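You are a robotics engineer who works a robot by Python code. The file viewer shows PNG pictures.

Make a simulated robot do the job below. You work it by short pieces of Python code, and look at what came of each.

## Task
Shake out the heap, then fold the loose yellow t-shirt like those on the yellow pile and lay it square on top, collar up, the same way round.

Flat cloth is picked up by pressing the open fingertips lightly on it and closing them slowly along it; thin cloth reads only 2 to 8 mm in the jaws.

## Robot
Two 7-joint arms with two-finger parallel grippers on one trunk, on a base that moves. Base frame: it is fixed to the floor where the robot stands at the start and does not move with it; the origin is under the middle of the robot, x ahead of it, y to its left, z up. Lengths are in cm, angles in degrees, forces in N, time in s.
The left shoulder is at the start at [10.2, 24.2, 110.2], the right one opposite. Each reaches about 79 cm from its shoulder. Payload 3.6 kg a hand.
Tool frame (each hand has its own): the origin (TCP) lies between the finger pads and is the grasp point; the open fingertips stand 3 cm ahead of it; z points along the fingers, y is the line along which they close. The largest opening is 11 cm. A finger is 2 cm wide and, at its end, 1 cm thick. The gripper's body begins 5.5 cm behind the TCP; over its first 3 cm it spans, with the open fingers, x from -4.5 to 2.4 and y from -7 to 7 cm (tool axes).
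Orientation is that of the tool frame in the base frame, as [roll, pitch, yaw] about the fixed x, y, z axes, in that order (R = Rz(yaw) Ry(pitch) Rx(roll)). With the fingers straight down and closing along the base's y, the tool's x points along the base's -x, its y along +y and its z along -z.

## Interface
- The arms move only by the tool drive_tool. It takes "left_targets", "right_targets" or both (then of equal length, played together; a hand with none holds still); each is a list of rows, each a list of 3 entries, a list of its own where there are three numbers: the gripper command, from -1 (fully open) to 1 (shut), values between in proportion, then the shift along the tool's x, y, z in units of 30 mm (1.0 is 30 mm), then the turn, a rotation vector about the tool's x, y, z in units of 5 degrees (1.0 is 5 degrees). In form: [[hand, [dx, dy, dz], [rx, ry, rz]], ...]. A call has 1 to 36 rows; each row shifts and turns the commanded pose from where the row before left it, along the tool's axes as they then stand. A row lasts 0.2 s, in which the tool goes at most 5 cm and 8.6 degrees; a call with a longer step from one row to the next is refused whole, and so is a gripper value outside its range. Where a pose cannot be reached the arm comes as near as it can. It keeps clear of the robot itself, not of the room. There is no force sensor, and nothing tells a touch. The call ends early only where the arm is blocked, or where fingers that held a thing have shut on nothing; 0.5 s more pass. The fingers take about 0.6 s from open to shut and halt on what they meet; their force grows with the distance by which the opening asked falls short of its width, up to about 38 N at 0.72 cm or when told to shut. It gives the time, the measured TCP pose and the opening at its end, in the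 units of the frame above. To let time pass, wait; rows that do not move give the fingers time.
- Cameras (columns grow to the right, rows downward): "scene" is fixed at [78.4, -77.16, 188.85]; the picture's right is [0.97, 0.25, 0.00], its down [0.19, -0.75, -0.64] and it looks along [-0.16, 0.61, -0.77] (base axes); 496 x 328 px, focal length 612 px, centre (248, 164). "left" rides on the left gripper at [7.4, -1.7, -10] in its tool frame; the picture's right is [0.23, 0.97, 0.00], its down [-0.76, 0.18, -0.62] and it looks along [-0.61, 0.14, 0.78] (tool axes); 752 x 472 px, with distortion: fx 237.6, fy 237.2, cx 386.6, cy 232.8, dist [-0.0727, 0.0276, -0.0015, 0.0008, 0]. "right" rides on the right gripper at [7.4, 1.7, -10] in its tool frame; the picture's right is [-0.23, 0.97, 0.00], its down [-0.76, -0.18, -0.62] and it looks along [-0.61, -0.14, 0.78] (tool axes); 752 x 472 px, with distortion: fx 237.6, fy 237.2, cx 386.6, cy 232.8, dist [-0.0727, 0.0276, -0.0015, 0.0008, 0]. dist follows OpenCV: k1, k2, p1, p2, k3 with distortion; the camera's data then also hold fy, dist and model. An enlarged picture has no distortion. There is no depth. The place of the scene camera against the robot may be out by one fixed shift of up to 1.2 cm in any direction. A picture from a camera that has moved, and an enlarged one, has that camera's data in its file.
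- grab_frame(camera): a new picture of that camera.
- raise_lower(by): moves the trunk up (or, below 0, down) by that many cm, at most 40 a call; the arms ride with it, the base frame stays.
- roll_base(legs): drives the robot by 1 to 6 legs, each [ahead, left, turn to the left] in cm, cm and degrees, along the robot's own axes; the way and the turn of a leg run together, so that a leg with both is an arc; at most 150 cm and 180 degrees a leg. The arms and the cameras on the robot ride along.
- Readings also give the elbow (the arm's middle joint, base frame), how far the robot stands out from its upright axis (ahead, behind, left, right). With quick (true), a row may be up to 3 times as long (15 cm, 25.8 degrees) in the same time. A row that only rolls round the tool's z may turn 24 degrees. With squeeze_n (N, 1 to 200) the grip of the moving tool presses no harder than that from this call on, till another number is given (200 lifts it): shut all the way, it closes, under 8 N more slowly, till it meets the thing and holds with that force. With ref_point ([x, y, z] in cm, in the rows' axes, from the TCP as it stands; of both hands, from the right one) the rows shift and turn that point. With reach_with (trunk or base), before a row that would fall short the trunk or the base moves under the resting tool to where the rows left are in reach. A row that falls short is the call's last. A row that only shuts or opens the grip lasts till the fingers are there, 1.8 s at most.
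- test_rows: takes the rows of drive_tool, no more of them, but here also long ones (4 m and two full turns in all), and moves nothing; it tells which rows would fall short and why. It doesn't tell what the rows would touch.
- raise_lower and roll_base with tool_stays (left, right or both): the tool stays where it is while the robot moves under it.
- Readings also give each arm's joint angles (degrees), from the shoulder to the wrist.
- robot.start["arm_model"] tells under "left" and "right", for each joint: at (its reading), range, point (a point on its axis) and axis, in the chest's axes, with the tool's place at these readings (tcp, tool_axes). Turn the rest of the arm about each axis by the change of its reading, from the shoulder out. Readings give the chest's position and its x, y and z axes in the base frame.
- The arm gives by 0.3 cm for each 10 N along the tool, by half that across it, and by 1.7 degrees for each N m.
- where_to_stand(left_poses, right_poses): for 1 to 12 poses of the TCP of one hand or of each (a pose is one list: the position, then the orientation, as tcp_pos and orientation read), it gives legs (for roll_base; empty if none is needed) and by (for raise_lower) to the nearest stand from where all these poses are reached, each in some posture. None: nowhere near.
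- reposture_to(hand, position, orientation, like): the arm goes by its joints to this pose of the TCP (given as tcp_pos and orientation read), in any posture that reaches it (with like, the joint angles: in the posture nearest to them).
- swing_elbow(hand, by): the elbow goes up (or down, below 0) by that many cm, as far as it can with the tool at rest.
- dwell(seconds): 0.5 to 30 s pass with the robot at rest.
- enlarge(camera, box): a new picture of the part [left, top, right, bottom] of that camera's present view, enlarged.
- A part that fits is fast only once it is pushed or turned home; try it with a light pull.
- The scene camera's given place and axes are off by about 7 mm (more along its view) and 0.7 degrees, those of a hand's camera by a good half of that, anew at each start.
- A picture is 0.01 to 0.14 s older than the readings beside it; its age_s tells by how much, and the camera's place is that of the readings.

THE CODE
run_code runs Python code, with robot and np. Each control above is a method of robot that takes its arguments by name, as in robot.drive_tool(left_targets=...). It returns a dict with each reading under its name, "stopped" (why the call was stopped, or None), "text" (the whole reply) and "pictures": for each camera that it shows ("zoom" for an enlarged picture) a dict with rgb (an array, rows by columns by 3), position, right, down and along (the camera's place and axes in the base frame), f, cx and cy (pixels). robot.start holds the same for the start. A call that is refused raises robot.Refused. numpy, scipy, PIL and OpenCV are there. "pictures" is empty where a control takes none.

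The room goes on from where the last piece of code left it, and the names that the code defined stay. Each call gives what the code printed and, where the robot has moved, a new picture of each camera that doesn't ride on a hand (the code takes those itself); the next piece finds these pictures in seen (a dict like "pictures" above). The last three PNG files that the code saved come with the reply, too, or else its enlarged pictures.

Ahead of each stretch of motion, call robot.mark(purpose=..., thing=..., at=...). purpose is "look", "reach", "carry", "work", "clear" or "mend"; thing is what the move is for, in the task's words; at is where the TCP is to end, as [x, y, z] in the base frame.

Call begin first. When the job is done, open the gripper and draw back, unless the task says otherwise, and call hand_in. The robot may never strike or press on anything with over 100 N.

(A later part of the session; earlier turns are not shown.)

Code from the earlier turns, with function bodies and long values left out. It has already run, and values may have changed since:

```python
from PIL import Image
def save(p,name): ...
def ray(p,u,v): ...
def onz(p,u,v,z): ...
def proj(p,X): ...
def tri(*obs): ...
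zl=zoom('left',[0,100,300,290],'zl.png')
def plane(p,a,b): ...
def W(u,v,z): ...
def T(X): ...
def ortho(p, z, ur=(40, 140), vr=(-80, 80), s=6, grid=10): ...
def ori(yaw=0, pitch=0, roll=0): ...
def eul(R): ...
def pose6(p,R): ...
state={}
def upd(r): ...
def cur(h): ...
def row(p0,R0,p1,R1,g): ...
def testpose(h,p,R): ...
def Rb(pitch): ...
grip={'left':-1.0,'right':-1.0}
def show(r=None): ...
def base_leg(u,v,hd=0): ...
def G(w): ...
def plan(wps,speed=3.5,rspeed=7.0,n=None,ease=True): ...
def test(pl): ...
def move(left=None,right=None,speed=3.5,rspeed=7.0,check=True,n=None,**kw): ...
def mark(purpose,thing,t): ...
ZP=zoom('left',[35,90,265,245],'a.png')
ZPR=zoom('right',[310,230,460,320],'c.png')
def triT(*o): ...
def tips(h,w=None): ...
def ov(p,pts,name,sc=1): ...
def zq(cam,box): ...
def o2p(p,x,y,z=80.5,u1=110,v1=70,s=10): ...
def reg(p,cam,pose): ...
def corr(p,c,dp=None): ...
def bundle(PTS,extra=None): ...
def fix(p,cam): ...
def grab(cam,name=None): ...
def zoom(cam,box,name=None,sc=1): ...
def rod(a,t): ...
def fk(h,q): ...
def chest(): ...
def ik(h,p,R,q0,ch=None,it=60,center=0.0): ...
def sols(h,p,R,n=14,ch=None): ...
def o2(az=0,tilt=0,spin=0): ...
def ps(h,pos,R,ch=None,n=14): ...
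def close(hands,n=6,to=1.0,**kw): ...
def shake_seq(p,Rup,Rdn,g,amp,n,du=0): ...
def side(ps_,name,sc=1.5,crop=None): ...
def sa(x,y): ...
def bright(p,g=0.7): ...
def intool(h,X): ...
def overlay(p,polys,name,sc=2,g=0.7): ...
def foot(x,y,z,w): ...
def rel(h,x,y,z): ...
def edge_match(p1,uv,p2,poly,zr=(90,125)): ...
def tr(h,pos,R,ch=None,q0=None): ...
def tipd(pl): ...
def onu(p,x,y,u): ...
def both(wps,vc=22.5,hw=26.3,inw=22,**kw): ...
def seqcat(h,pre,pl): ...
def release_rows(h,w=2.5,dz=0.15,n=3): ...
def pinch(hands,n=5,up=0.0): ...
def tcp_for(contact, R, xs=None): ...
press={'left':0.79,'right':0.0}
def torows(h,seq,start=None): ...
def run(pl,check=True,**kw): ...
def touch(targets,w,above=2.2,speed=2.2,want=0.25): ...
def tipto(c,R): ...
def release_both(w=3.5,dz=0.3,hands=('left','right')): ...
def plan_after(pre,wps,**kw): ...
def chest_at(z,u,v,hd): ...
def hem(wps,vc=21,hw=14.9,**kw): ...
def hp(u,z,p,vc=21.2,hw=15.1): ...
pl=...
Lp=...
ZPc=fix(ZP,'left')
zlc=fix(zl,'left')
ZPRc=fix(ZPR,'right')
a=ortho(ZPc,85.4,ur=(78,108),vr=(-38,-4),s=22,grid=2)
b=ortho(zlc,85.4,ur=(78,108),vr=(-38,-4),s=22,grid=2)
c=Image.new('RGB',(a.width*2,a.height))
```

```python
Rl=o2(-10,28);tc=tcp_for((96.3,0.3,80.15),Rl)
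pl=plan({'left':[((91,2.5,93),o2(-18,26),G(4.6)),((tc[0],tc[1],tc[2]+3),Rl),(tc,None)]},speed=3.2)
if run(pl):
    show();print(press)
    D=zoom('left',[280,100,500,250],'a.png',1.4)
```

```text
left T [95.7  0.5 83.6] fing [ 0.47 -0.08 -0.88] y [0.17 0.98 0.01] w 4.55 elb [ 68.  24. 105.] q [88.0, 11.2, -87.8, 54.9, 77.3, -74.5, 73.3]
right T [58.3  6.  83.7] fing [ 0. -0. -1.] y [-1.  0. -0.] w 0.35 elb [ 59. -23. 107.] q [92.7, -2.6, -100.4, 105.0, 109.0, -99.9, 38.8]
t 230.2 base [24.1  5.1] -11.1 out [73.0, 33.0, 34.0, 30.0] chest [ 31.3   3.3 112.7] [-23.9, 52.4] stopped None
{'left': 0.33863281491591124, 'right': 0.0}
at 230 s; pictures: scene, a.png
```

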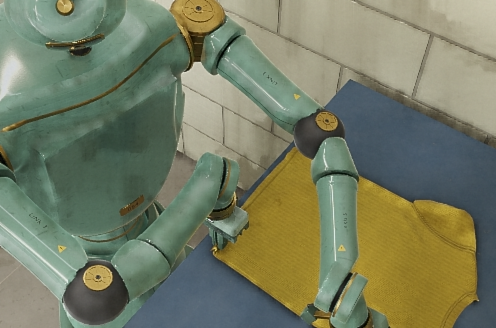

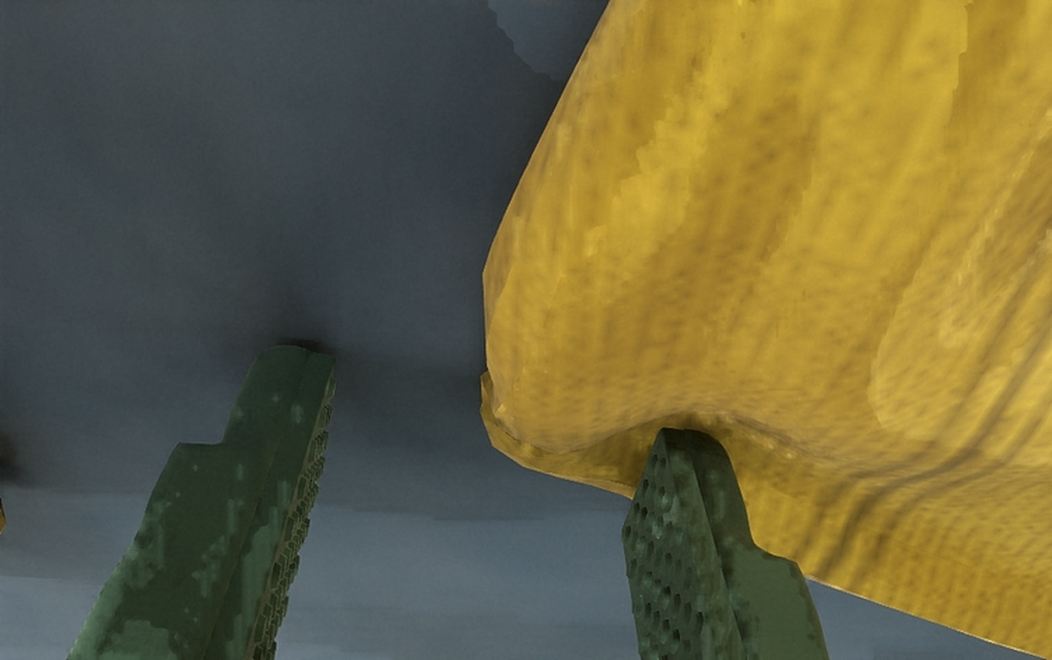

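```python
def scoop(dirs,n=7):
    """dirs: hand -> +1/-1: tool y side of the finger that stands still"""
    rows={}
    for h,s in dirs.items():
        w0=state[h+'_grip_width'];g0=grip[h];L=[]
        d=(w0-0.4)/2/n
        for i in range(n):
            w=w0-(w0-0.4)*(i+1)/n
            L.append([G(w) if i<n-1 else 1.0,[0,float(s*d/3),0],[0,0,0]])
        L.append([1.0,[0,0,0],[0,0,0]]);rows[h+'_targets']=L;grip[h]=1.0
    return upd(robot.drive_tool(**rows))
scoop({'left':1});show()
D=zoom('left',[280,100,500,250],'a.png',1.4)
```

```text
left T [96.1  2.4 83.6] fing [ 0.47 -0.08 -0.88] y [ 0.18  0.98 -0.  ] w 0.33 elb [ 69.  26. 105.] q [87.8, 14.6, -87.1, 57.8, 77.6, -74.4, 72.3]
right T [58.4  5.9 83.6] fing [ 0. -0. -1.] y [-1.  0. -0.] w 0.35 elb [ 59. -23. 107.] q [92.7, -2.6, -100.4, 105.0, 109.1, -99.9, 38.8]
t 232.1 base [24.1  5.1] -11.1 out [73.0, 33.0, 36.0, 30.0] chest [ 31.4   3.2 112.7] [-23.9, 52.4] stopped None
at 232 s; pictures: scene, a.png
```

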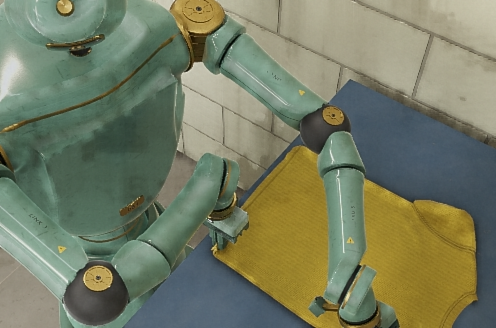

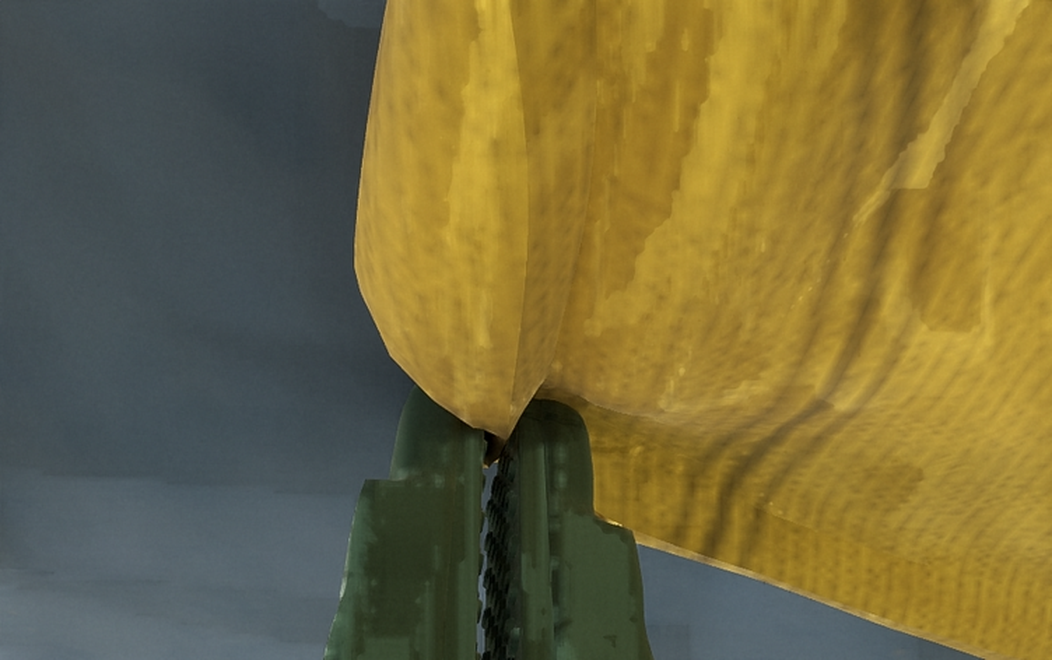

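```python
show()
def arc_fold(spec,N=24,upto=1.0):
    """spec: hand -> dict(v1, du, dz1, h, R(s)) ; fingertip centre follows an arc from where it is"""
    out={}
    for h,d in spec.items():
        p,R=cur(h);t0=T(p+R@np.array([0,0,3.0]));seq=[]
        for i in range(1,N+1):
            x=i/N;s=0.75*x+0.25*(3*x*x-2*x**3);th=np.pi*s
            v=t0[1]+(d['v1']-t0[1])*(1-np.cos(th))/2
            z=t0[2]+d['h']*np.sin(th)+d['dz1']*s;u=t0[0]+d.get('du',0)*min(1,2*s)
            Ri=d['R'](x);seq.append((W(u,v,z)-Ri@np.array([0,0,3.0]),Ri,1.0))
        out[h]=seq
    return out
pl=arc_fold({'left':dict(v1=18.0,du=0.3,dz1=1.6,h=7.8,R=lambda x:o2(-10+10*x,28-3*x)),
             'right':dict(v1=14.7,du=0.0,dz1=1.0,h=4.8,R=lambda x:ori(90+180*x,0,0))})
print(test(pl))
mark('work','fold the right side of the loose yellow t-shirt',(96,18,85))
if run(pl):
    show()
    A=zoom('scene',[200,130,496,328],'a.png',2.6);Lp=grab('left','l.png');Rp=grab('right','r.png')
```

```text
left T [96.1  2.4 83.6] fing [ 0.47 -0.08 -0.88] y [ 0.18  0.98 -0.  ] w 0.33 elb [ 69.  26. 105.] q [87.8, 14.6, -87.1, 57.8, 77.6, -74.4, 72.3]
right T [58.4  5.9 83.6] fing [ 0. -0. -1.] y [-1.  0. -0.] w 0.35 elb [ 59. -23. 107.] q [92.7, -2.6, -100.4, 105.0, 109.1, -99.9, 38.8]
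t 232.1 base [24.1  5.1] -11.1 out [73.0, 33.0, 36.0, 30.0] chest [ 31.4   3.2 112.7] [-23.9, 52.4] stopped None
every row is in reach
left T [96.5 18.1 85.1] fing [ 0.42  0.01 -0.91] y [-0.  1.  0.] w 0.3 elb [ 67.  37. 106.] q [89.2, 36.3, -86.8, 72.5, 83.7, -79.1, 75.7]
right T [58.5 14.7 84.7] fing [-0.01 -0.   -1.  ] y [ 1.    0.   -0.01] w 0.35 elb [ 55. -13.  97.] q [70.4, -18.3, -81.9, 88.1, 108.1, -133.6, -132.1]
t 237.2 base [24.1  5.2] -11.1 out [70.0, 33.0, 47.0, 31.0] chest [ 31.5   3.2 112.6] [-23.9, 52.4] stopped None
at 237 s; pictures: scene, a.png, l.png, r.png
```

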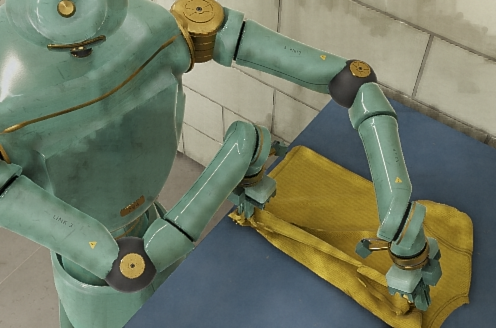

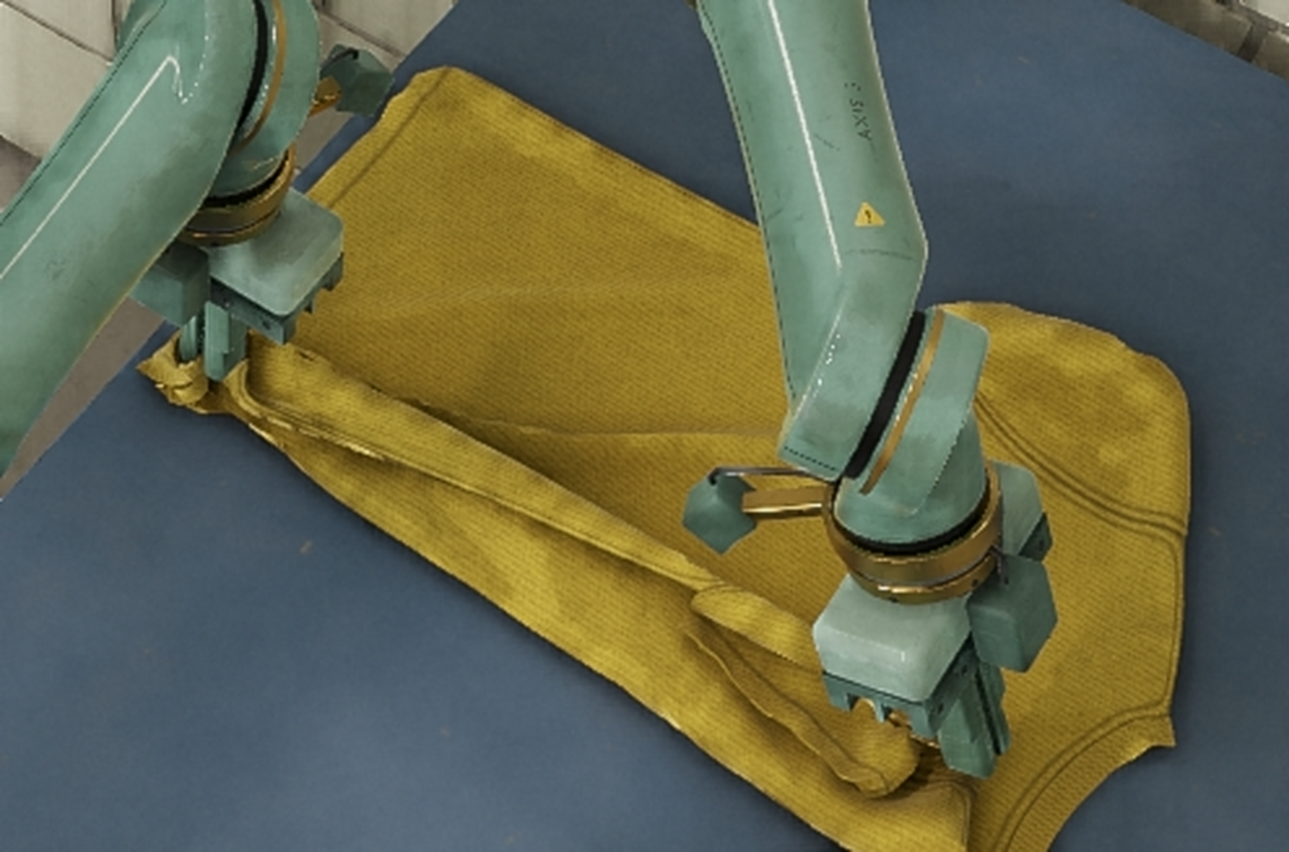

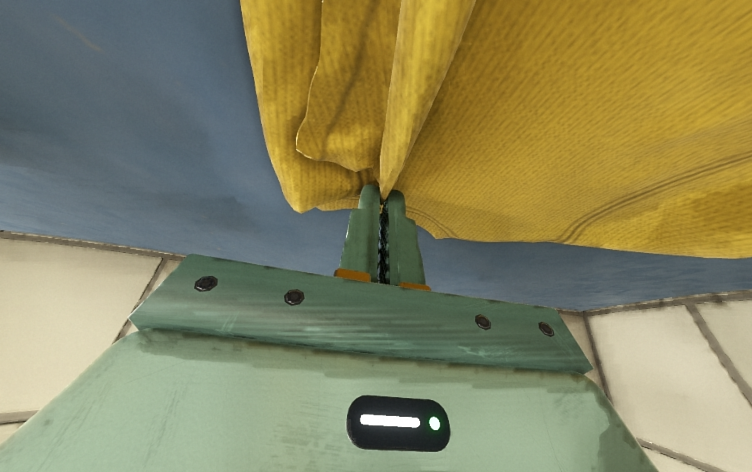

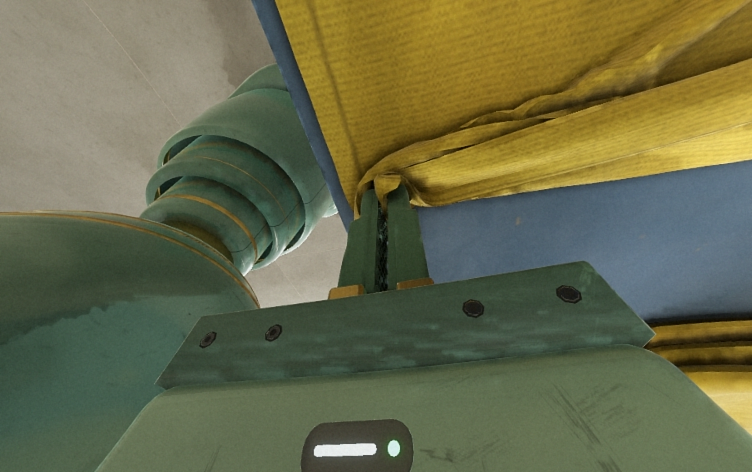

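```python
B=zoom('scene',[220,190,330,270],'a.png',2.8);C=zoom('right',[330,90,560,240],'b.png',1.8)
ortho(A,81.3,ur=(50,110),vr=(0,48),s=16,grid=5).save('c.png')
```

```text
at 237 s; pictures: a.png, b.png, c.png
```

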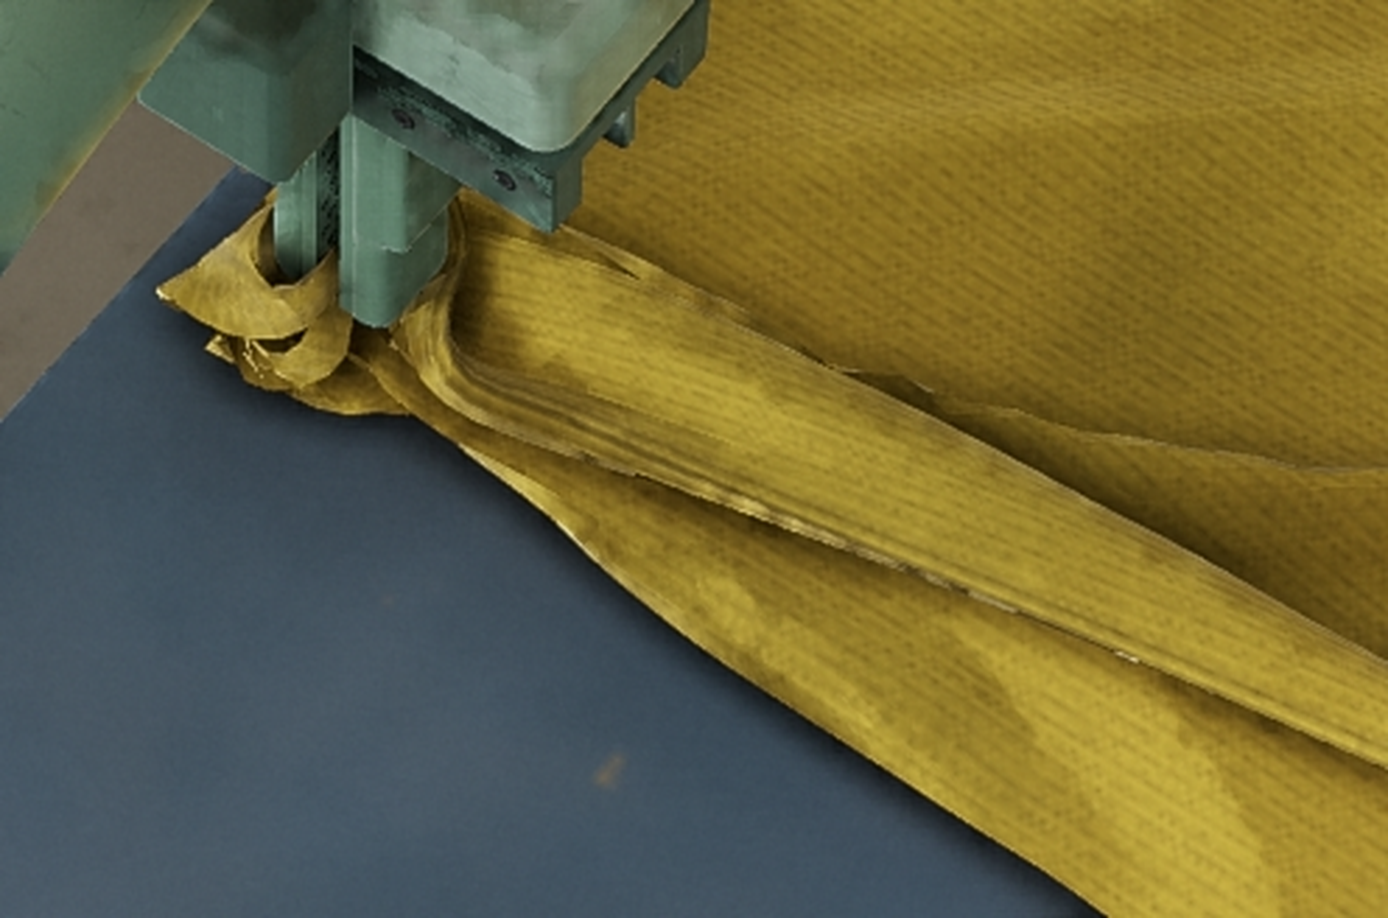

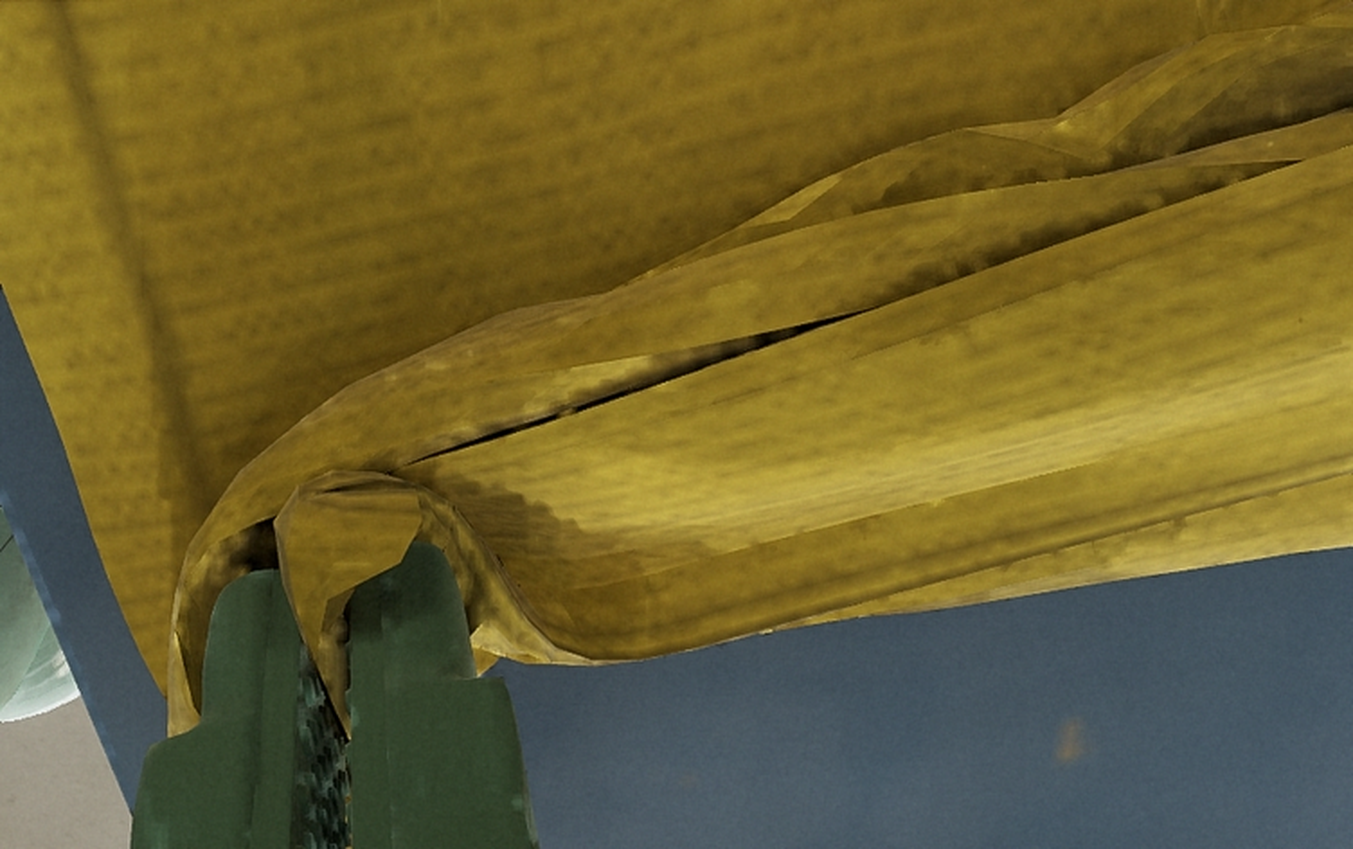

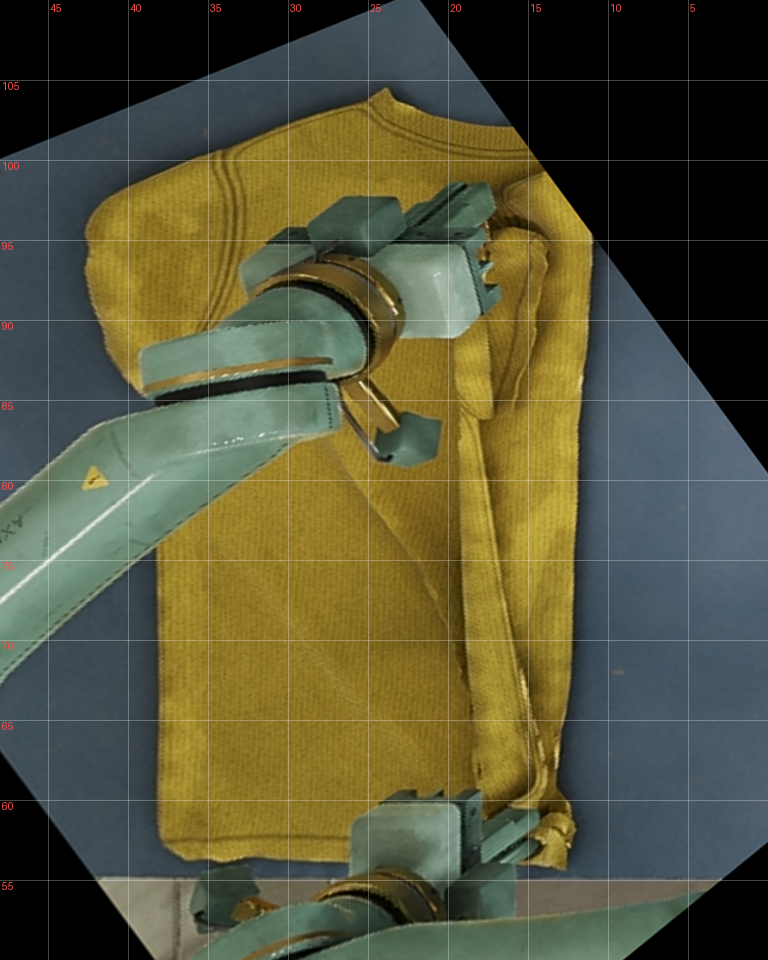

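```python
D=zoom('left',[230,120,480,270],'a.png',1.6);A2=zoom('scene',[380,255,496,328],'b.png',2.6)
ortho(Lp,80.8,ur=(86,110),vr=(4,40),s=24,grid=2).save('c.png')
```

```text
at 237 s; pictures: a.png, b.png, c.png
```

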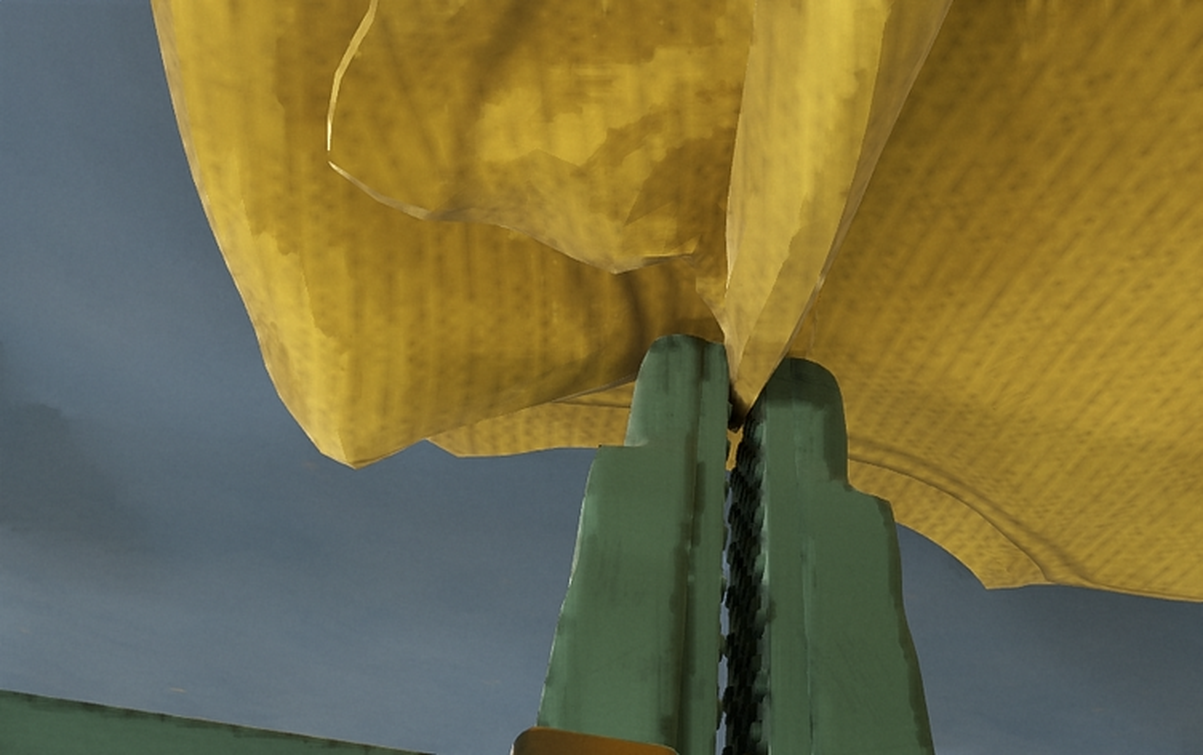

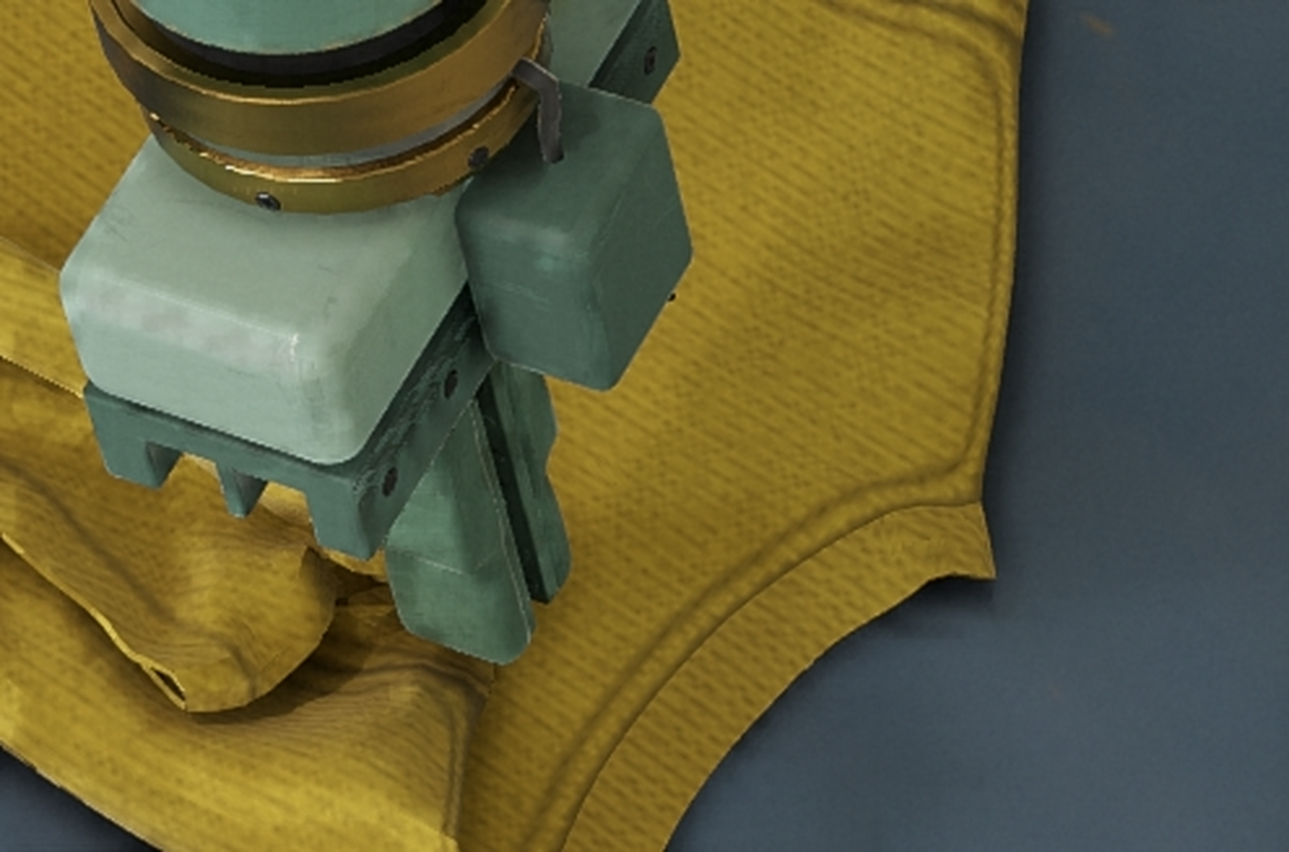

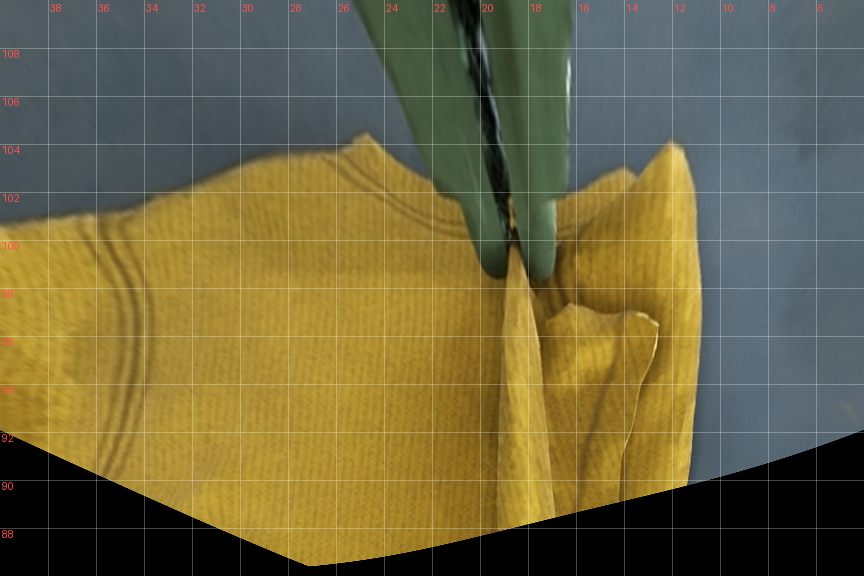

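```python
mark('mend','right side of the loose yellow t-shirt',(58.4,5.5,83.6))
pl=arc_fold({'left':dict(v1=0.9,du=-0.6,dz1=-1.0,h=7.0,R=lambda x:o2(-10*x,25+3*x)),
             'right':dict(v1=5.4,du=0.0,dz1=-1.0,h=4.8,R=lambda x:ori(270-180*min(1,x/0.92),0,0))},N=24)
if run(pl):
    show()
    A=zoom('scene',[200,130,496,328],'a.png',2.6);Lp=grab('left','l.png');ortho(A,80.5,ur=(50,110),vr=(-5,48),s=16,grid=5).save('c.png')
```

```text
left T [95.7  1.1 84.2] fing [ 0.46 -0.08 -0.89] y [ 0.18  0.98 -0.  ] w 0.3 elb [ 69.  25. 105.] q [89.0, 12.9, -88.0, 56.9, 79.3, -75.5, 73.4]
right T [58.5  5.4 83.6] fing [ 0. -0. -1.] y [-1.  0. -0.] w 0.35 elb [ 60. -23. 108.] q [96.0, -2.2, -102.9, 106.0, 109.2, -95.4, 37.3]
t 242.5 base [24.1  5.2] -11.1 out [73.0, 33.0, 35.0, 30.0] chest [ 31.5   3.2 112.6] [-23.9, 52.4] stopped None
at 243 s; pictures: scene, a.png, l.png, c.png
```

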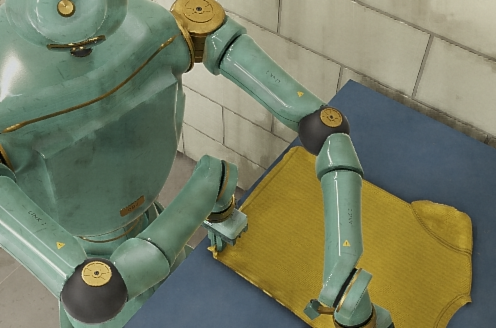

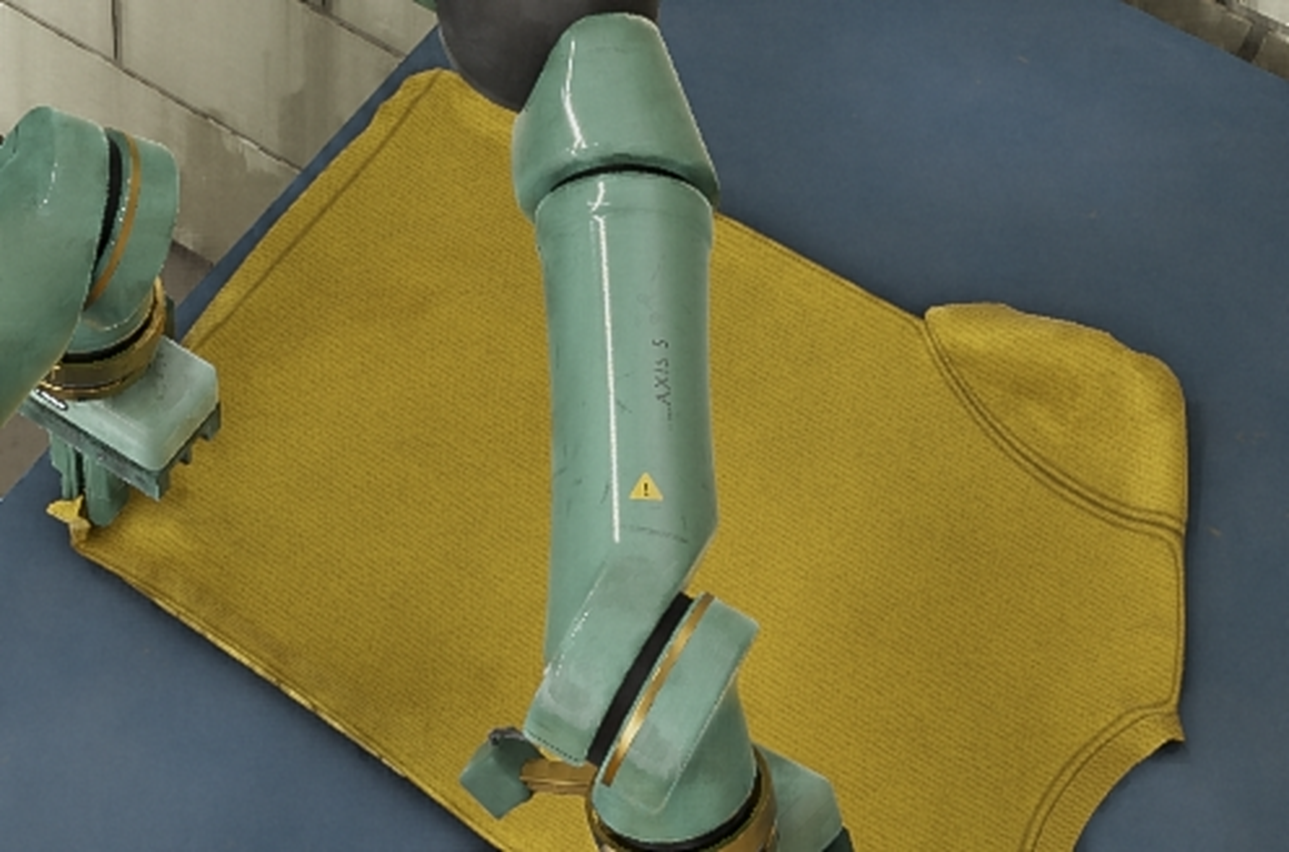

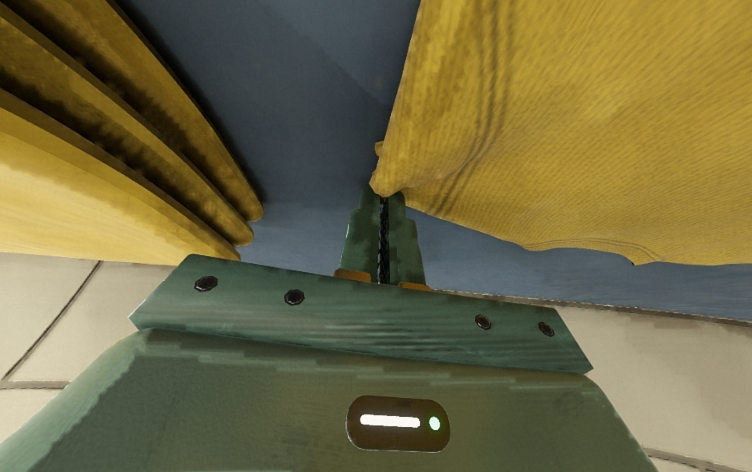

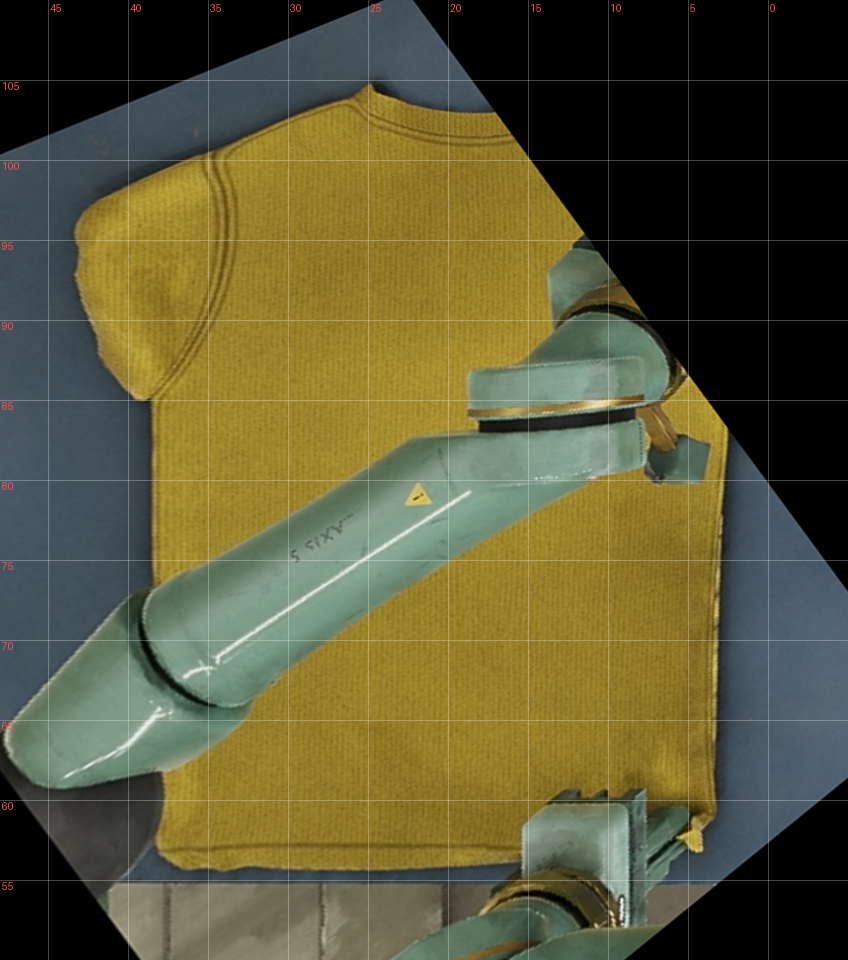

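```python
show()
A=zoom('scene',[200,130,496,328],'a.png',2.6)
ortho(A,80.5,ur=(50,110),vr=(-5,48),s=16,grid=5).save('b.png')
```

```text
left T [95.7  1.1 84.2] fing [ 0.46 -0.08 -0.89] y [ 0.18  0.98 -0.  ] w 0.3 elb [ 69.  25. 105.] q [89.0, 12.9, -88.0, 56.9, 79.3, -75.5, 73.4]
right T [58.5  5.4 83.6] fing [ 0. -0. -1.] y [-1.  0. -0.] w 0.35 elb [ 60. -23. 108.] q [96.0, -2.2, -102.9, 106.0, 109.2, -95.4, 37.3]
t 242.5 base [24.1  5.2] -11.1 out [73.0, 33.0, 35.0, 30.0] chest [ 31.5   3.2 112.6] [-23.9, 52.4] stopped None
at 243 s; pictures: a.png, b.png
```

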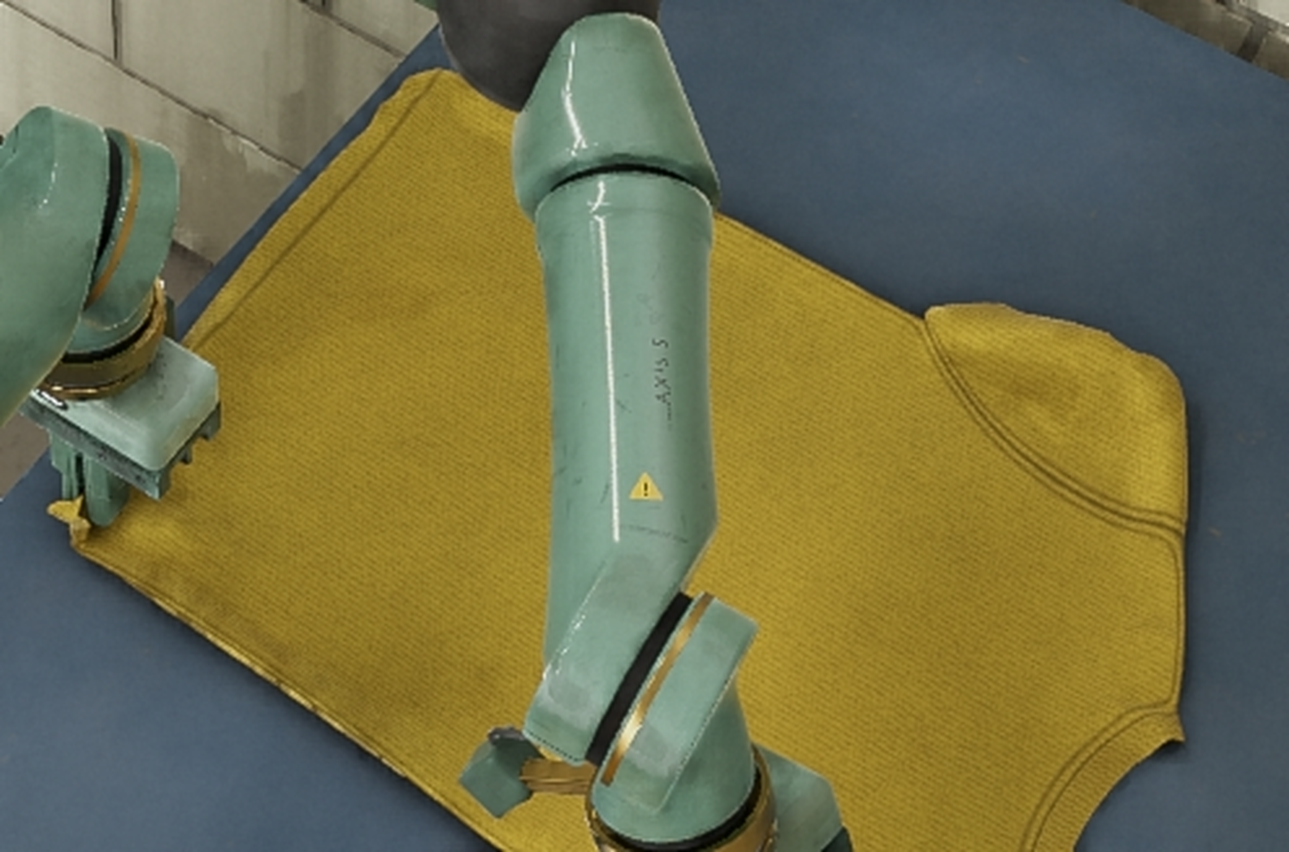

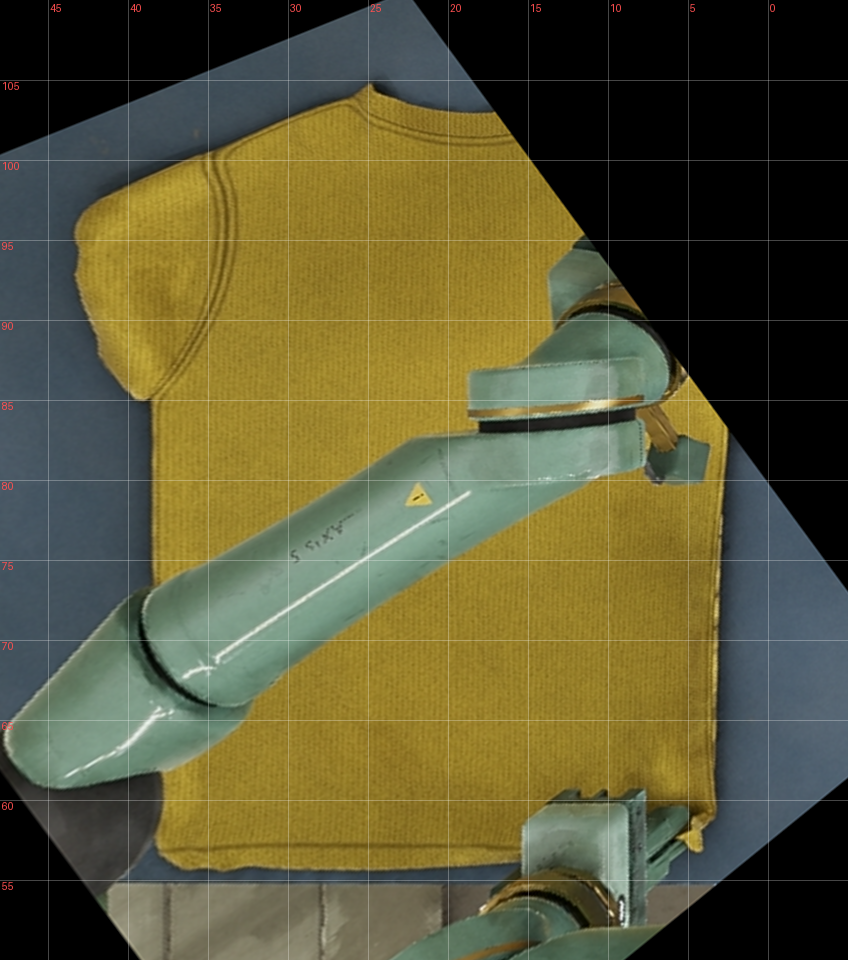

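```python
Rr=grab('right','a.png');Ll=grab('left','b.png')
ortho(Rr,80.5,ur=(50,75),vr=(-8,22),s=28,grid=5).save('c.png')
print(press,grip)
```

```text
{'left': 0.0, 'right': 0.0} {'left': 1.0, 'right': 1.0}
at 243 s; pictures: a.png, b.png, c.png
```

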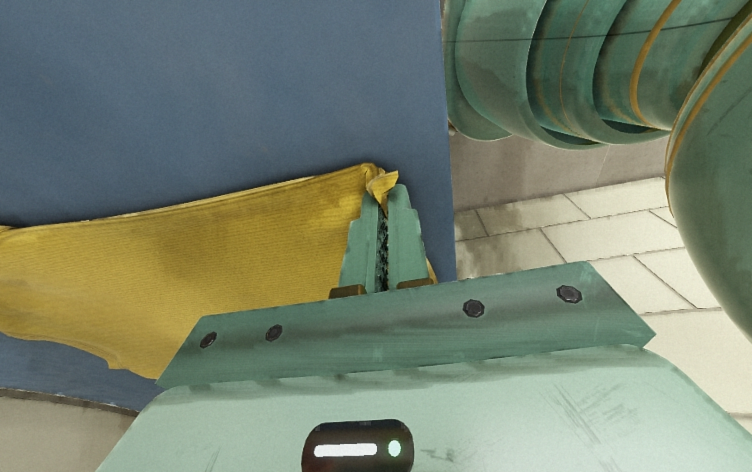

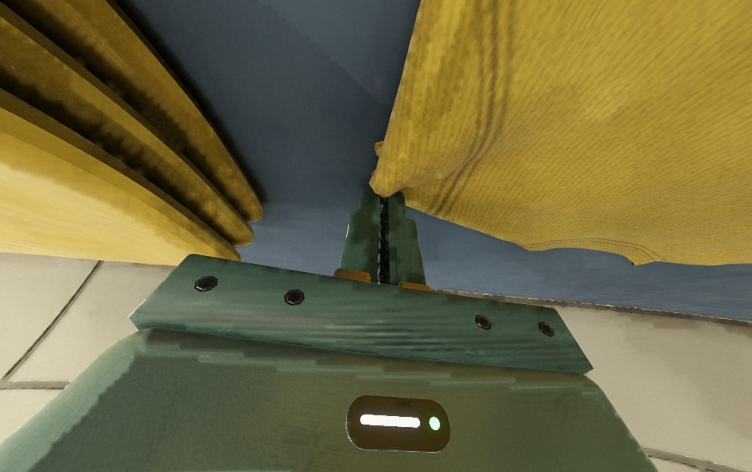

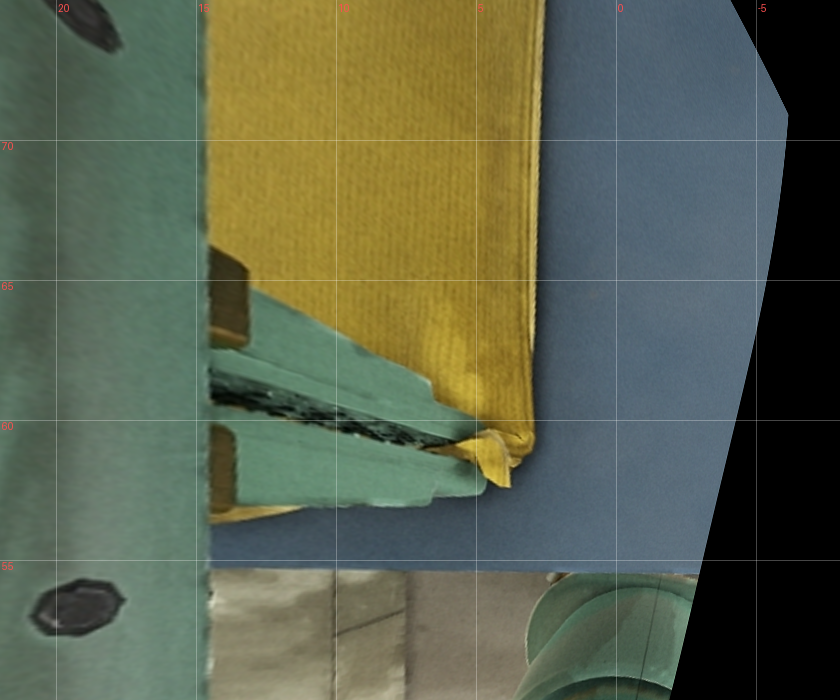

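```python
for yaw in (0,180):
    R=ori(yaw,0,0)
    for tgt,RR in (((59,4,83),R),((59,9,91),ori(yaw,0,20)),((59,11.5,84),ori(yaw,0,40))):
        print(yaw,tgt,tr('right',tgt,RR,None) if False else '')
pl=plan({'right':[((57.5,5.0,86),ori(80,0,0),G(3)),((58.5,4,86),ori(0,0,0),None),((59,4,83),None),((59,8,91),ori(0,0,20)),((59,11.5,84),ori(0,0,40))]})
print(test(pl))
pl=plan({'right':[((57.5,5.0,86),ori(100,0,0),G(3)),((58.5,4,86),ori(179,0,0),None),((59,4,83),None),((59,8,91),ori(179,0,20)),((59,11.5,84),ori(179,0,40))]})
print(test(pl))
```

```text
0 (59, 4, 83) 
0 (59, 9, 91) 
0 (59, 11.5, 84) 
180 (59, 4, 83) 
180 (59, 9, 91) 
180 (59, 11.5, 84) 
every row is in reach
every row is in reach
at 243 s; pictures: scene
```

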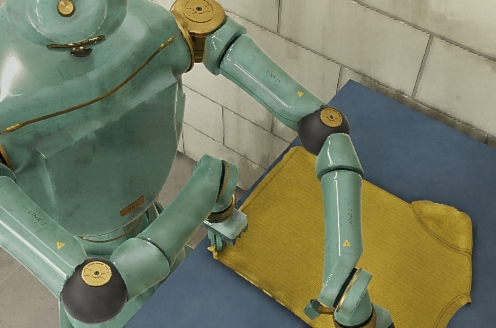

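```python
mark('reach','right side edge of the yellow t-shirt at the hem',(58.5,3.8,85.5))
R90=ori(90,0,0)
pre=[(W(58.5,5.3,83.2),R90,1.0),(W(58.4,5.3,82.9),R90,1.0)]
for i in range(4):
    w=0.4+2.6*(i+1)/4
    pre.append((W(58.4-(w-0.4)/2,5.3,82.85),R90,G(w)))
pl=plan_after({'right':pre},{'right':[((57.2,5.0,85.6),ori(85,0,0),G(3.4)),((58.3,3.8,86.3),ori(0,0,0),G(3.4))]},rspeed=8)
run(pl);show()
Rr=grab('right','a.png')
ortho(Rr,80.5,ur=(50,75),vr=(-8,22),s=28,grid=5).save('b.png')
A=zoom('scene',[190,200,300,300],'c.png',6)
```

```text
left T [95.7  1.1 84.1] fing [ 0.46 -0.08 -0.89] y [0.17 0.98 0.  ] w 0.3 elb [ 69.  25. 105.] q [88.9, 12.9, -88.1, 57.0, 79.2, -75.4, 73.5]
right T [58.3  3.8 86.3] fing [ 0. -0. -1.] y [-0.  1. -0.] w 3.4 elb [ 60. -23. 116.] q [110.4, -2.0, -109.7, 110.3, 114.4, -81.0, 122.2]
t 247.2 base [24.1  5.2] -11.1 out [73.0, 33.0, 35.0, 30.0] chest [ 31.5   3.2 112.7] [-23.9, 52.4] stopped None
at 247 s; pictures: scene, a.png, b.png
```

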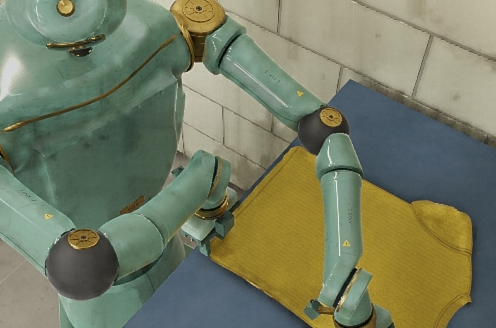

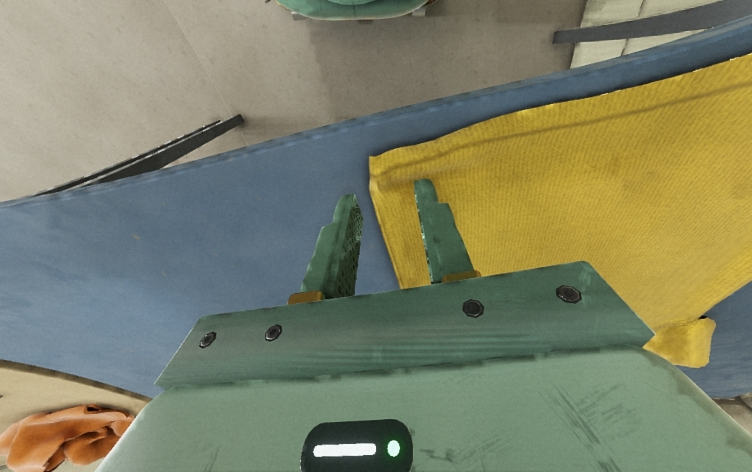

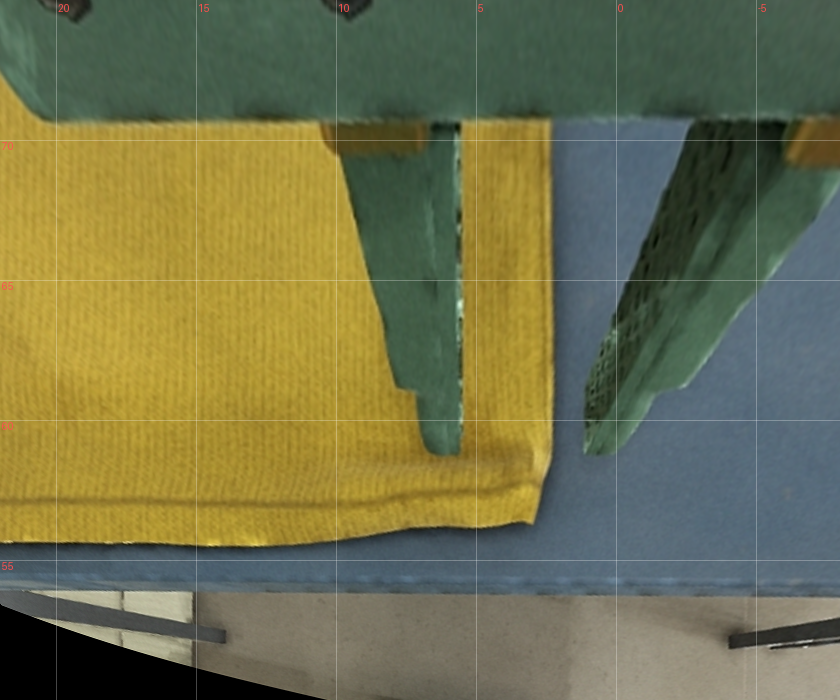

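```python
mark('reach','right side edge of the yellow t-shirt at the hem',(58.8,4.5,82.8))
R0=ori(0,0,0)
run(plan({'right':[((58.8,3.1,84.2),R0,G(3.4)),((58.8,3.1,82.7),None)]},speed=2.2));print(press, T(state['right_tcp_pos']))
scoop({'right':+1});show()
Rr=grab('right','a.png')
ortho(Rr,80.5,ur=(50,75),vr=(-8,22),s=28,grid=5).save('b.png')
```

```text
{'left': 0.0, 'right': 0.22999999999998977} [58.81288958  3.13487147 82.93      ]
left T [95.7  1.1 84.2] fing [ 0.46 -0.08 -0.89] y [0.17 0.98 0.  ] w 0.3 elb [ 69.  25. 105.] q [88.9, 12.9, -88.1, 57.0, 79.2, -75.3, 73.4]
right T [58.8  4.6 83. ] fing [ 0.  0. -1.] y [-0.  1.  0.] w 0.25 elb [ 60. -22. 113.] q [105.9, -4.1, -112.4, 106.2, 109.7, -79.1, 121.1]
t 250.6 base [24.1  5.2] -11.1 out [73.0, 33.0, 35.0, 30.0] chest [ 31.5   3.2 112.7] [-23.9, 52.4] stopped None
at 251 s; pictures: scene, a.png, b.png
```

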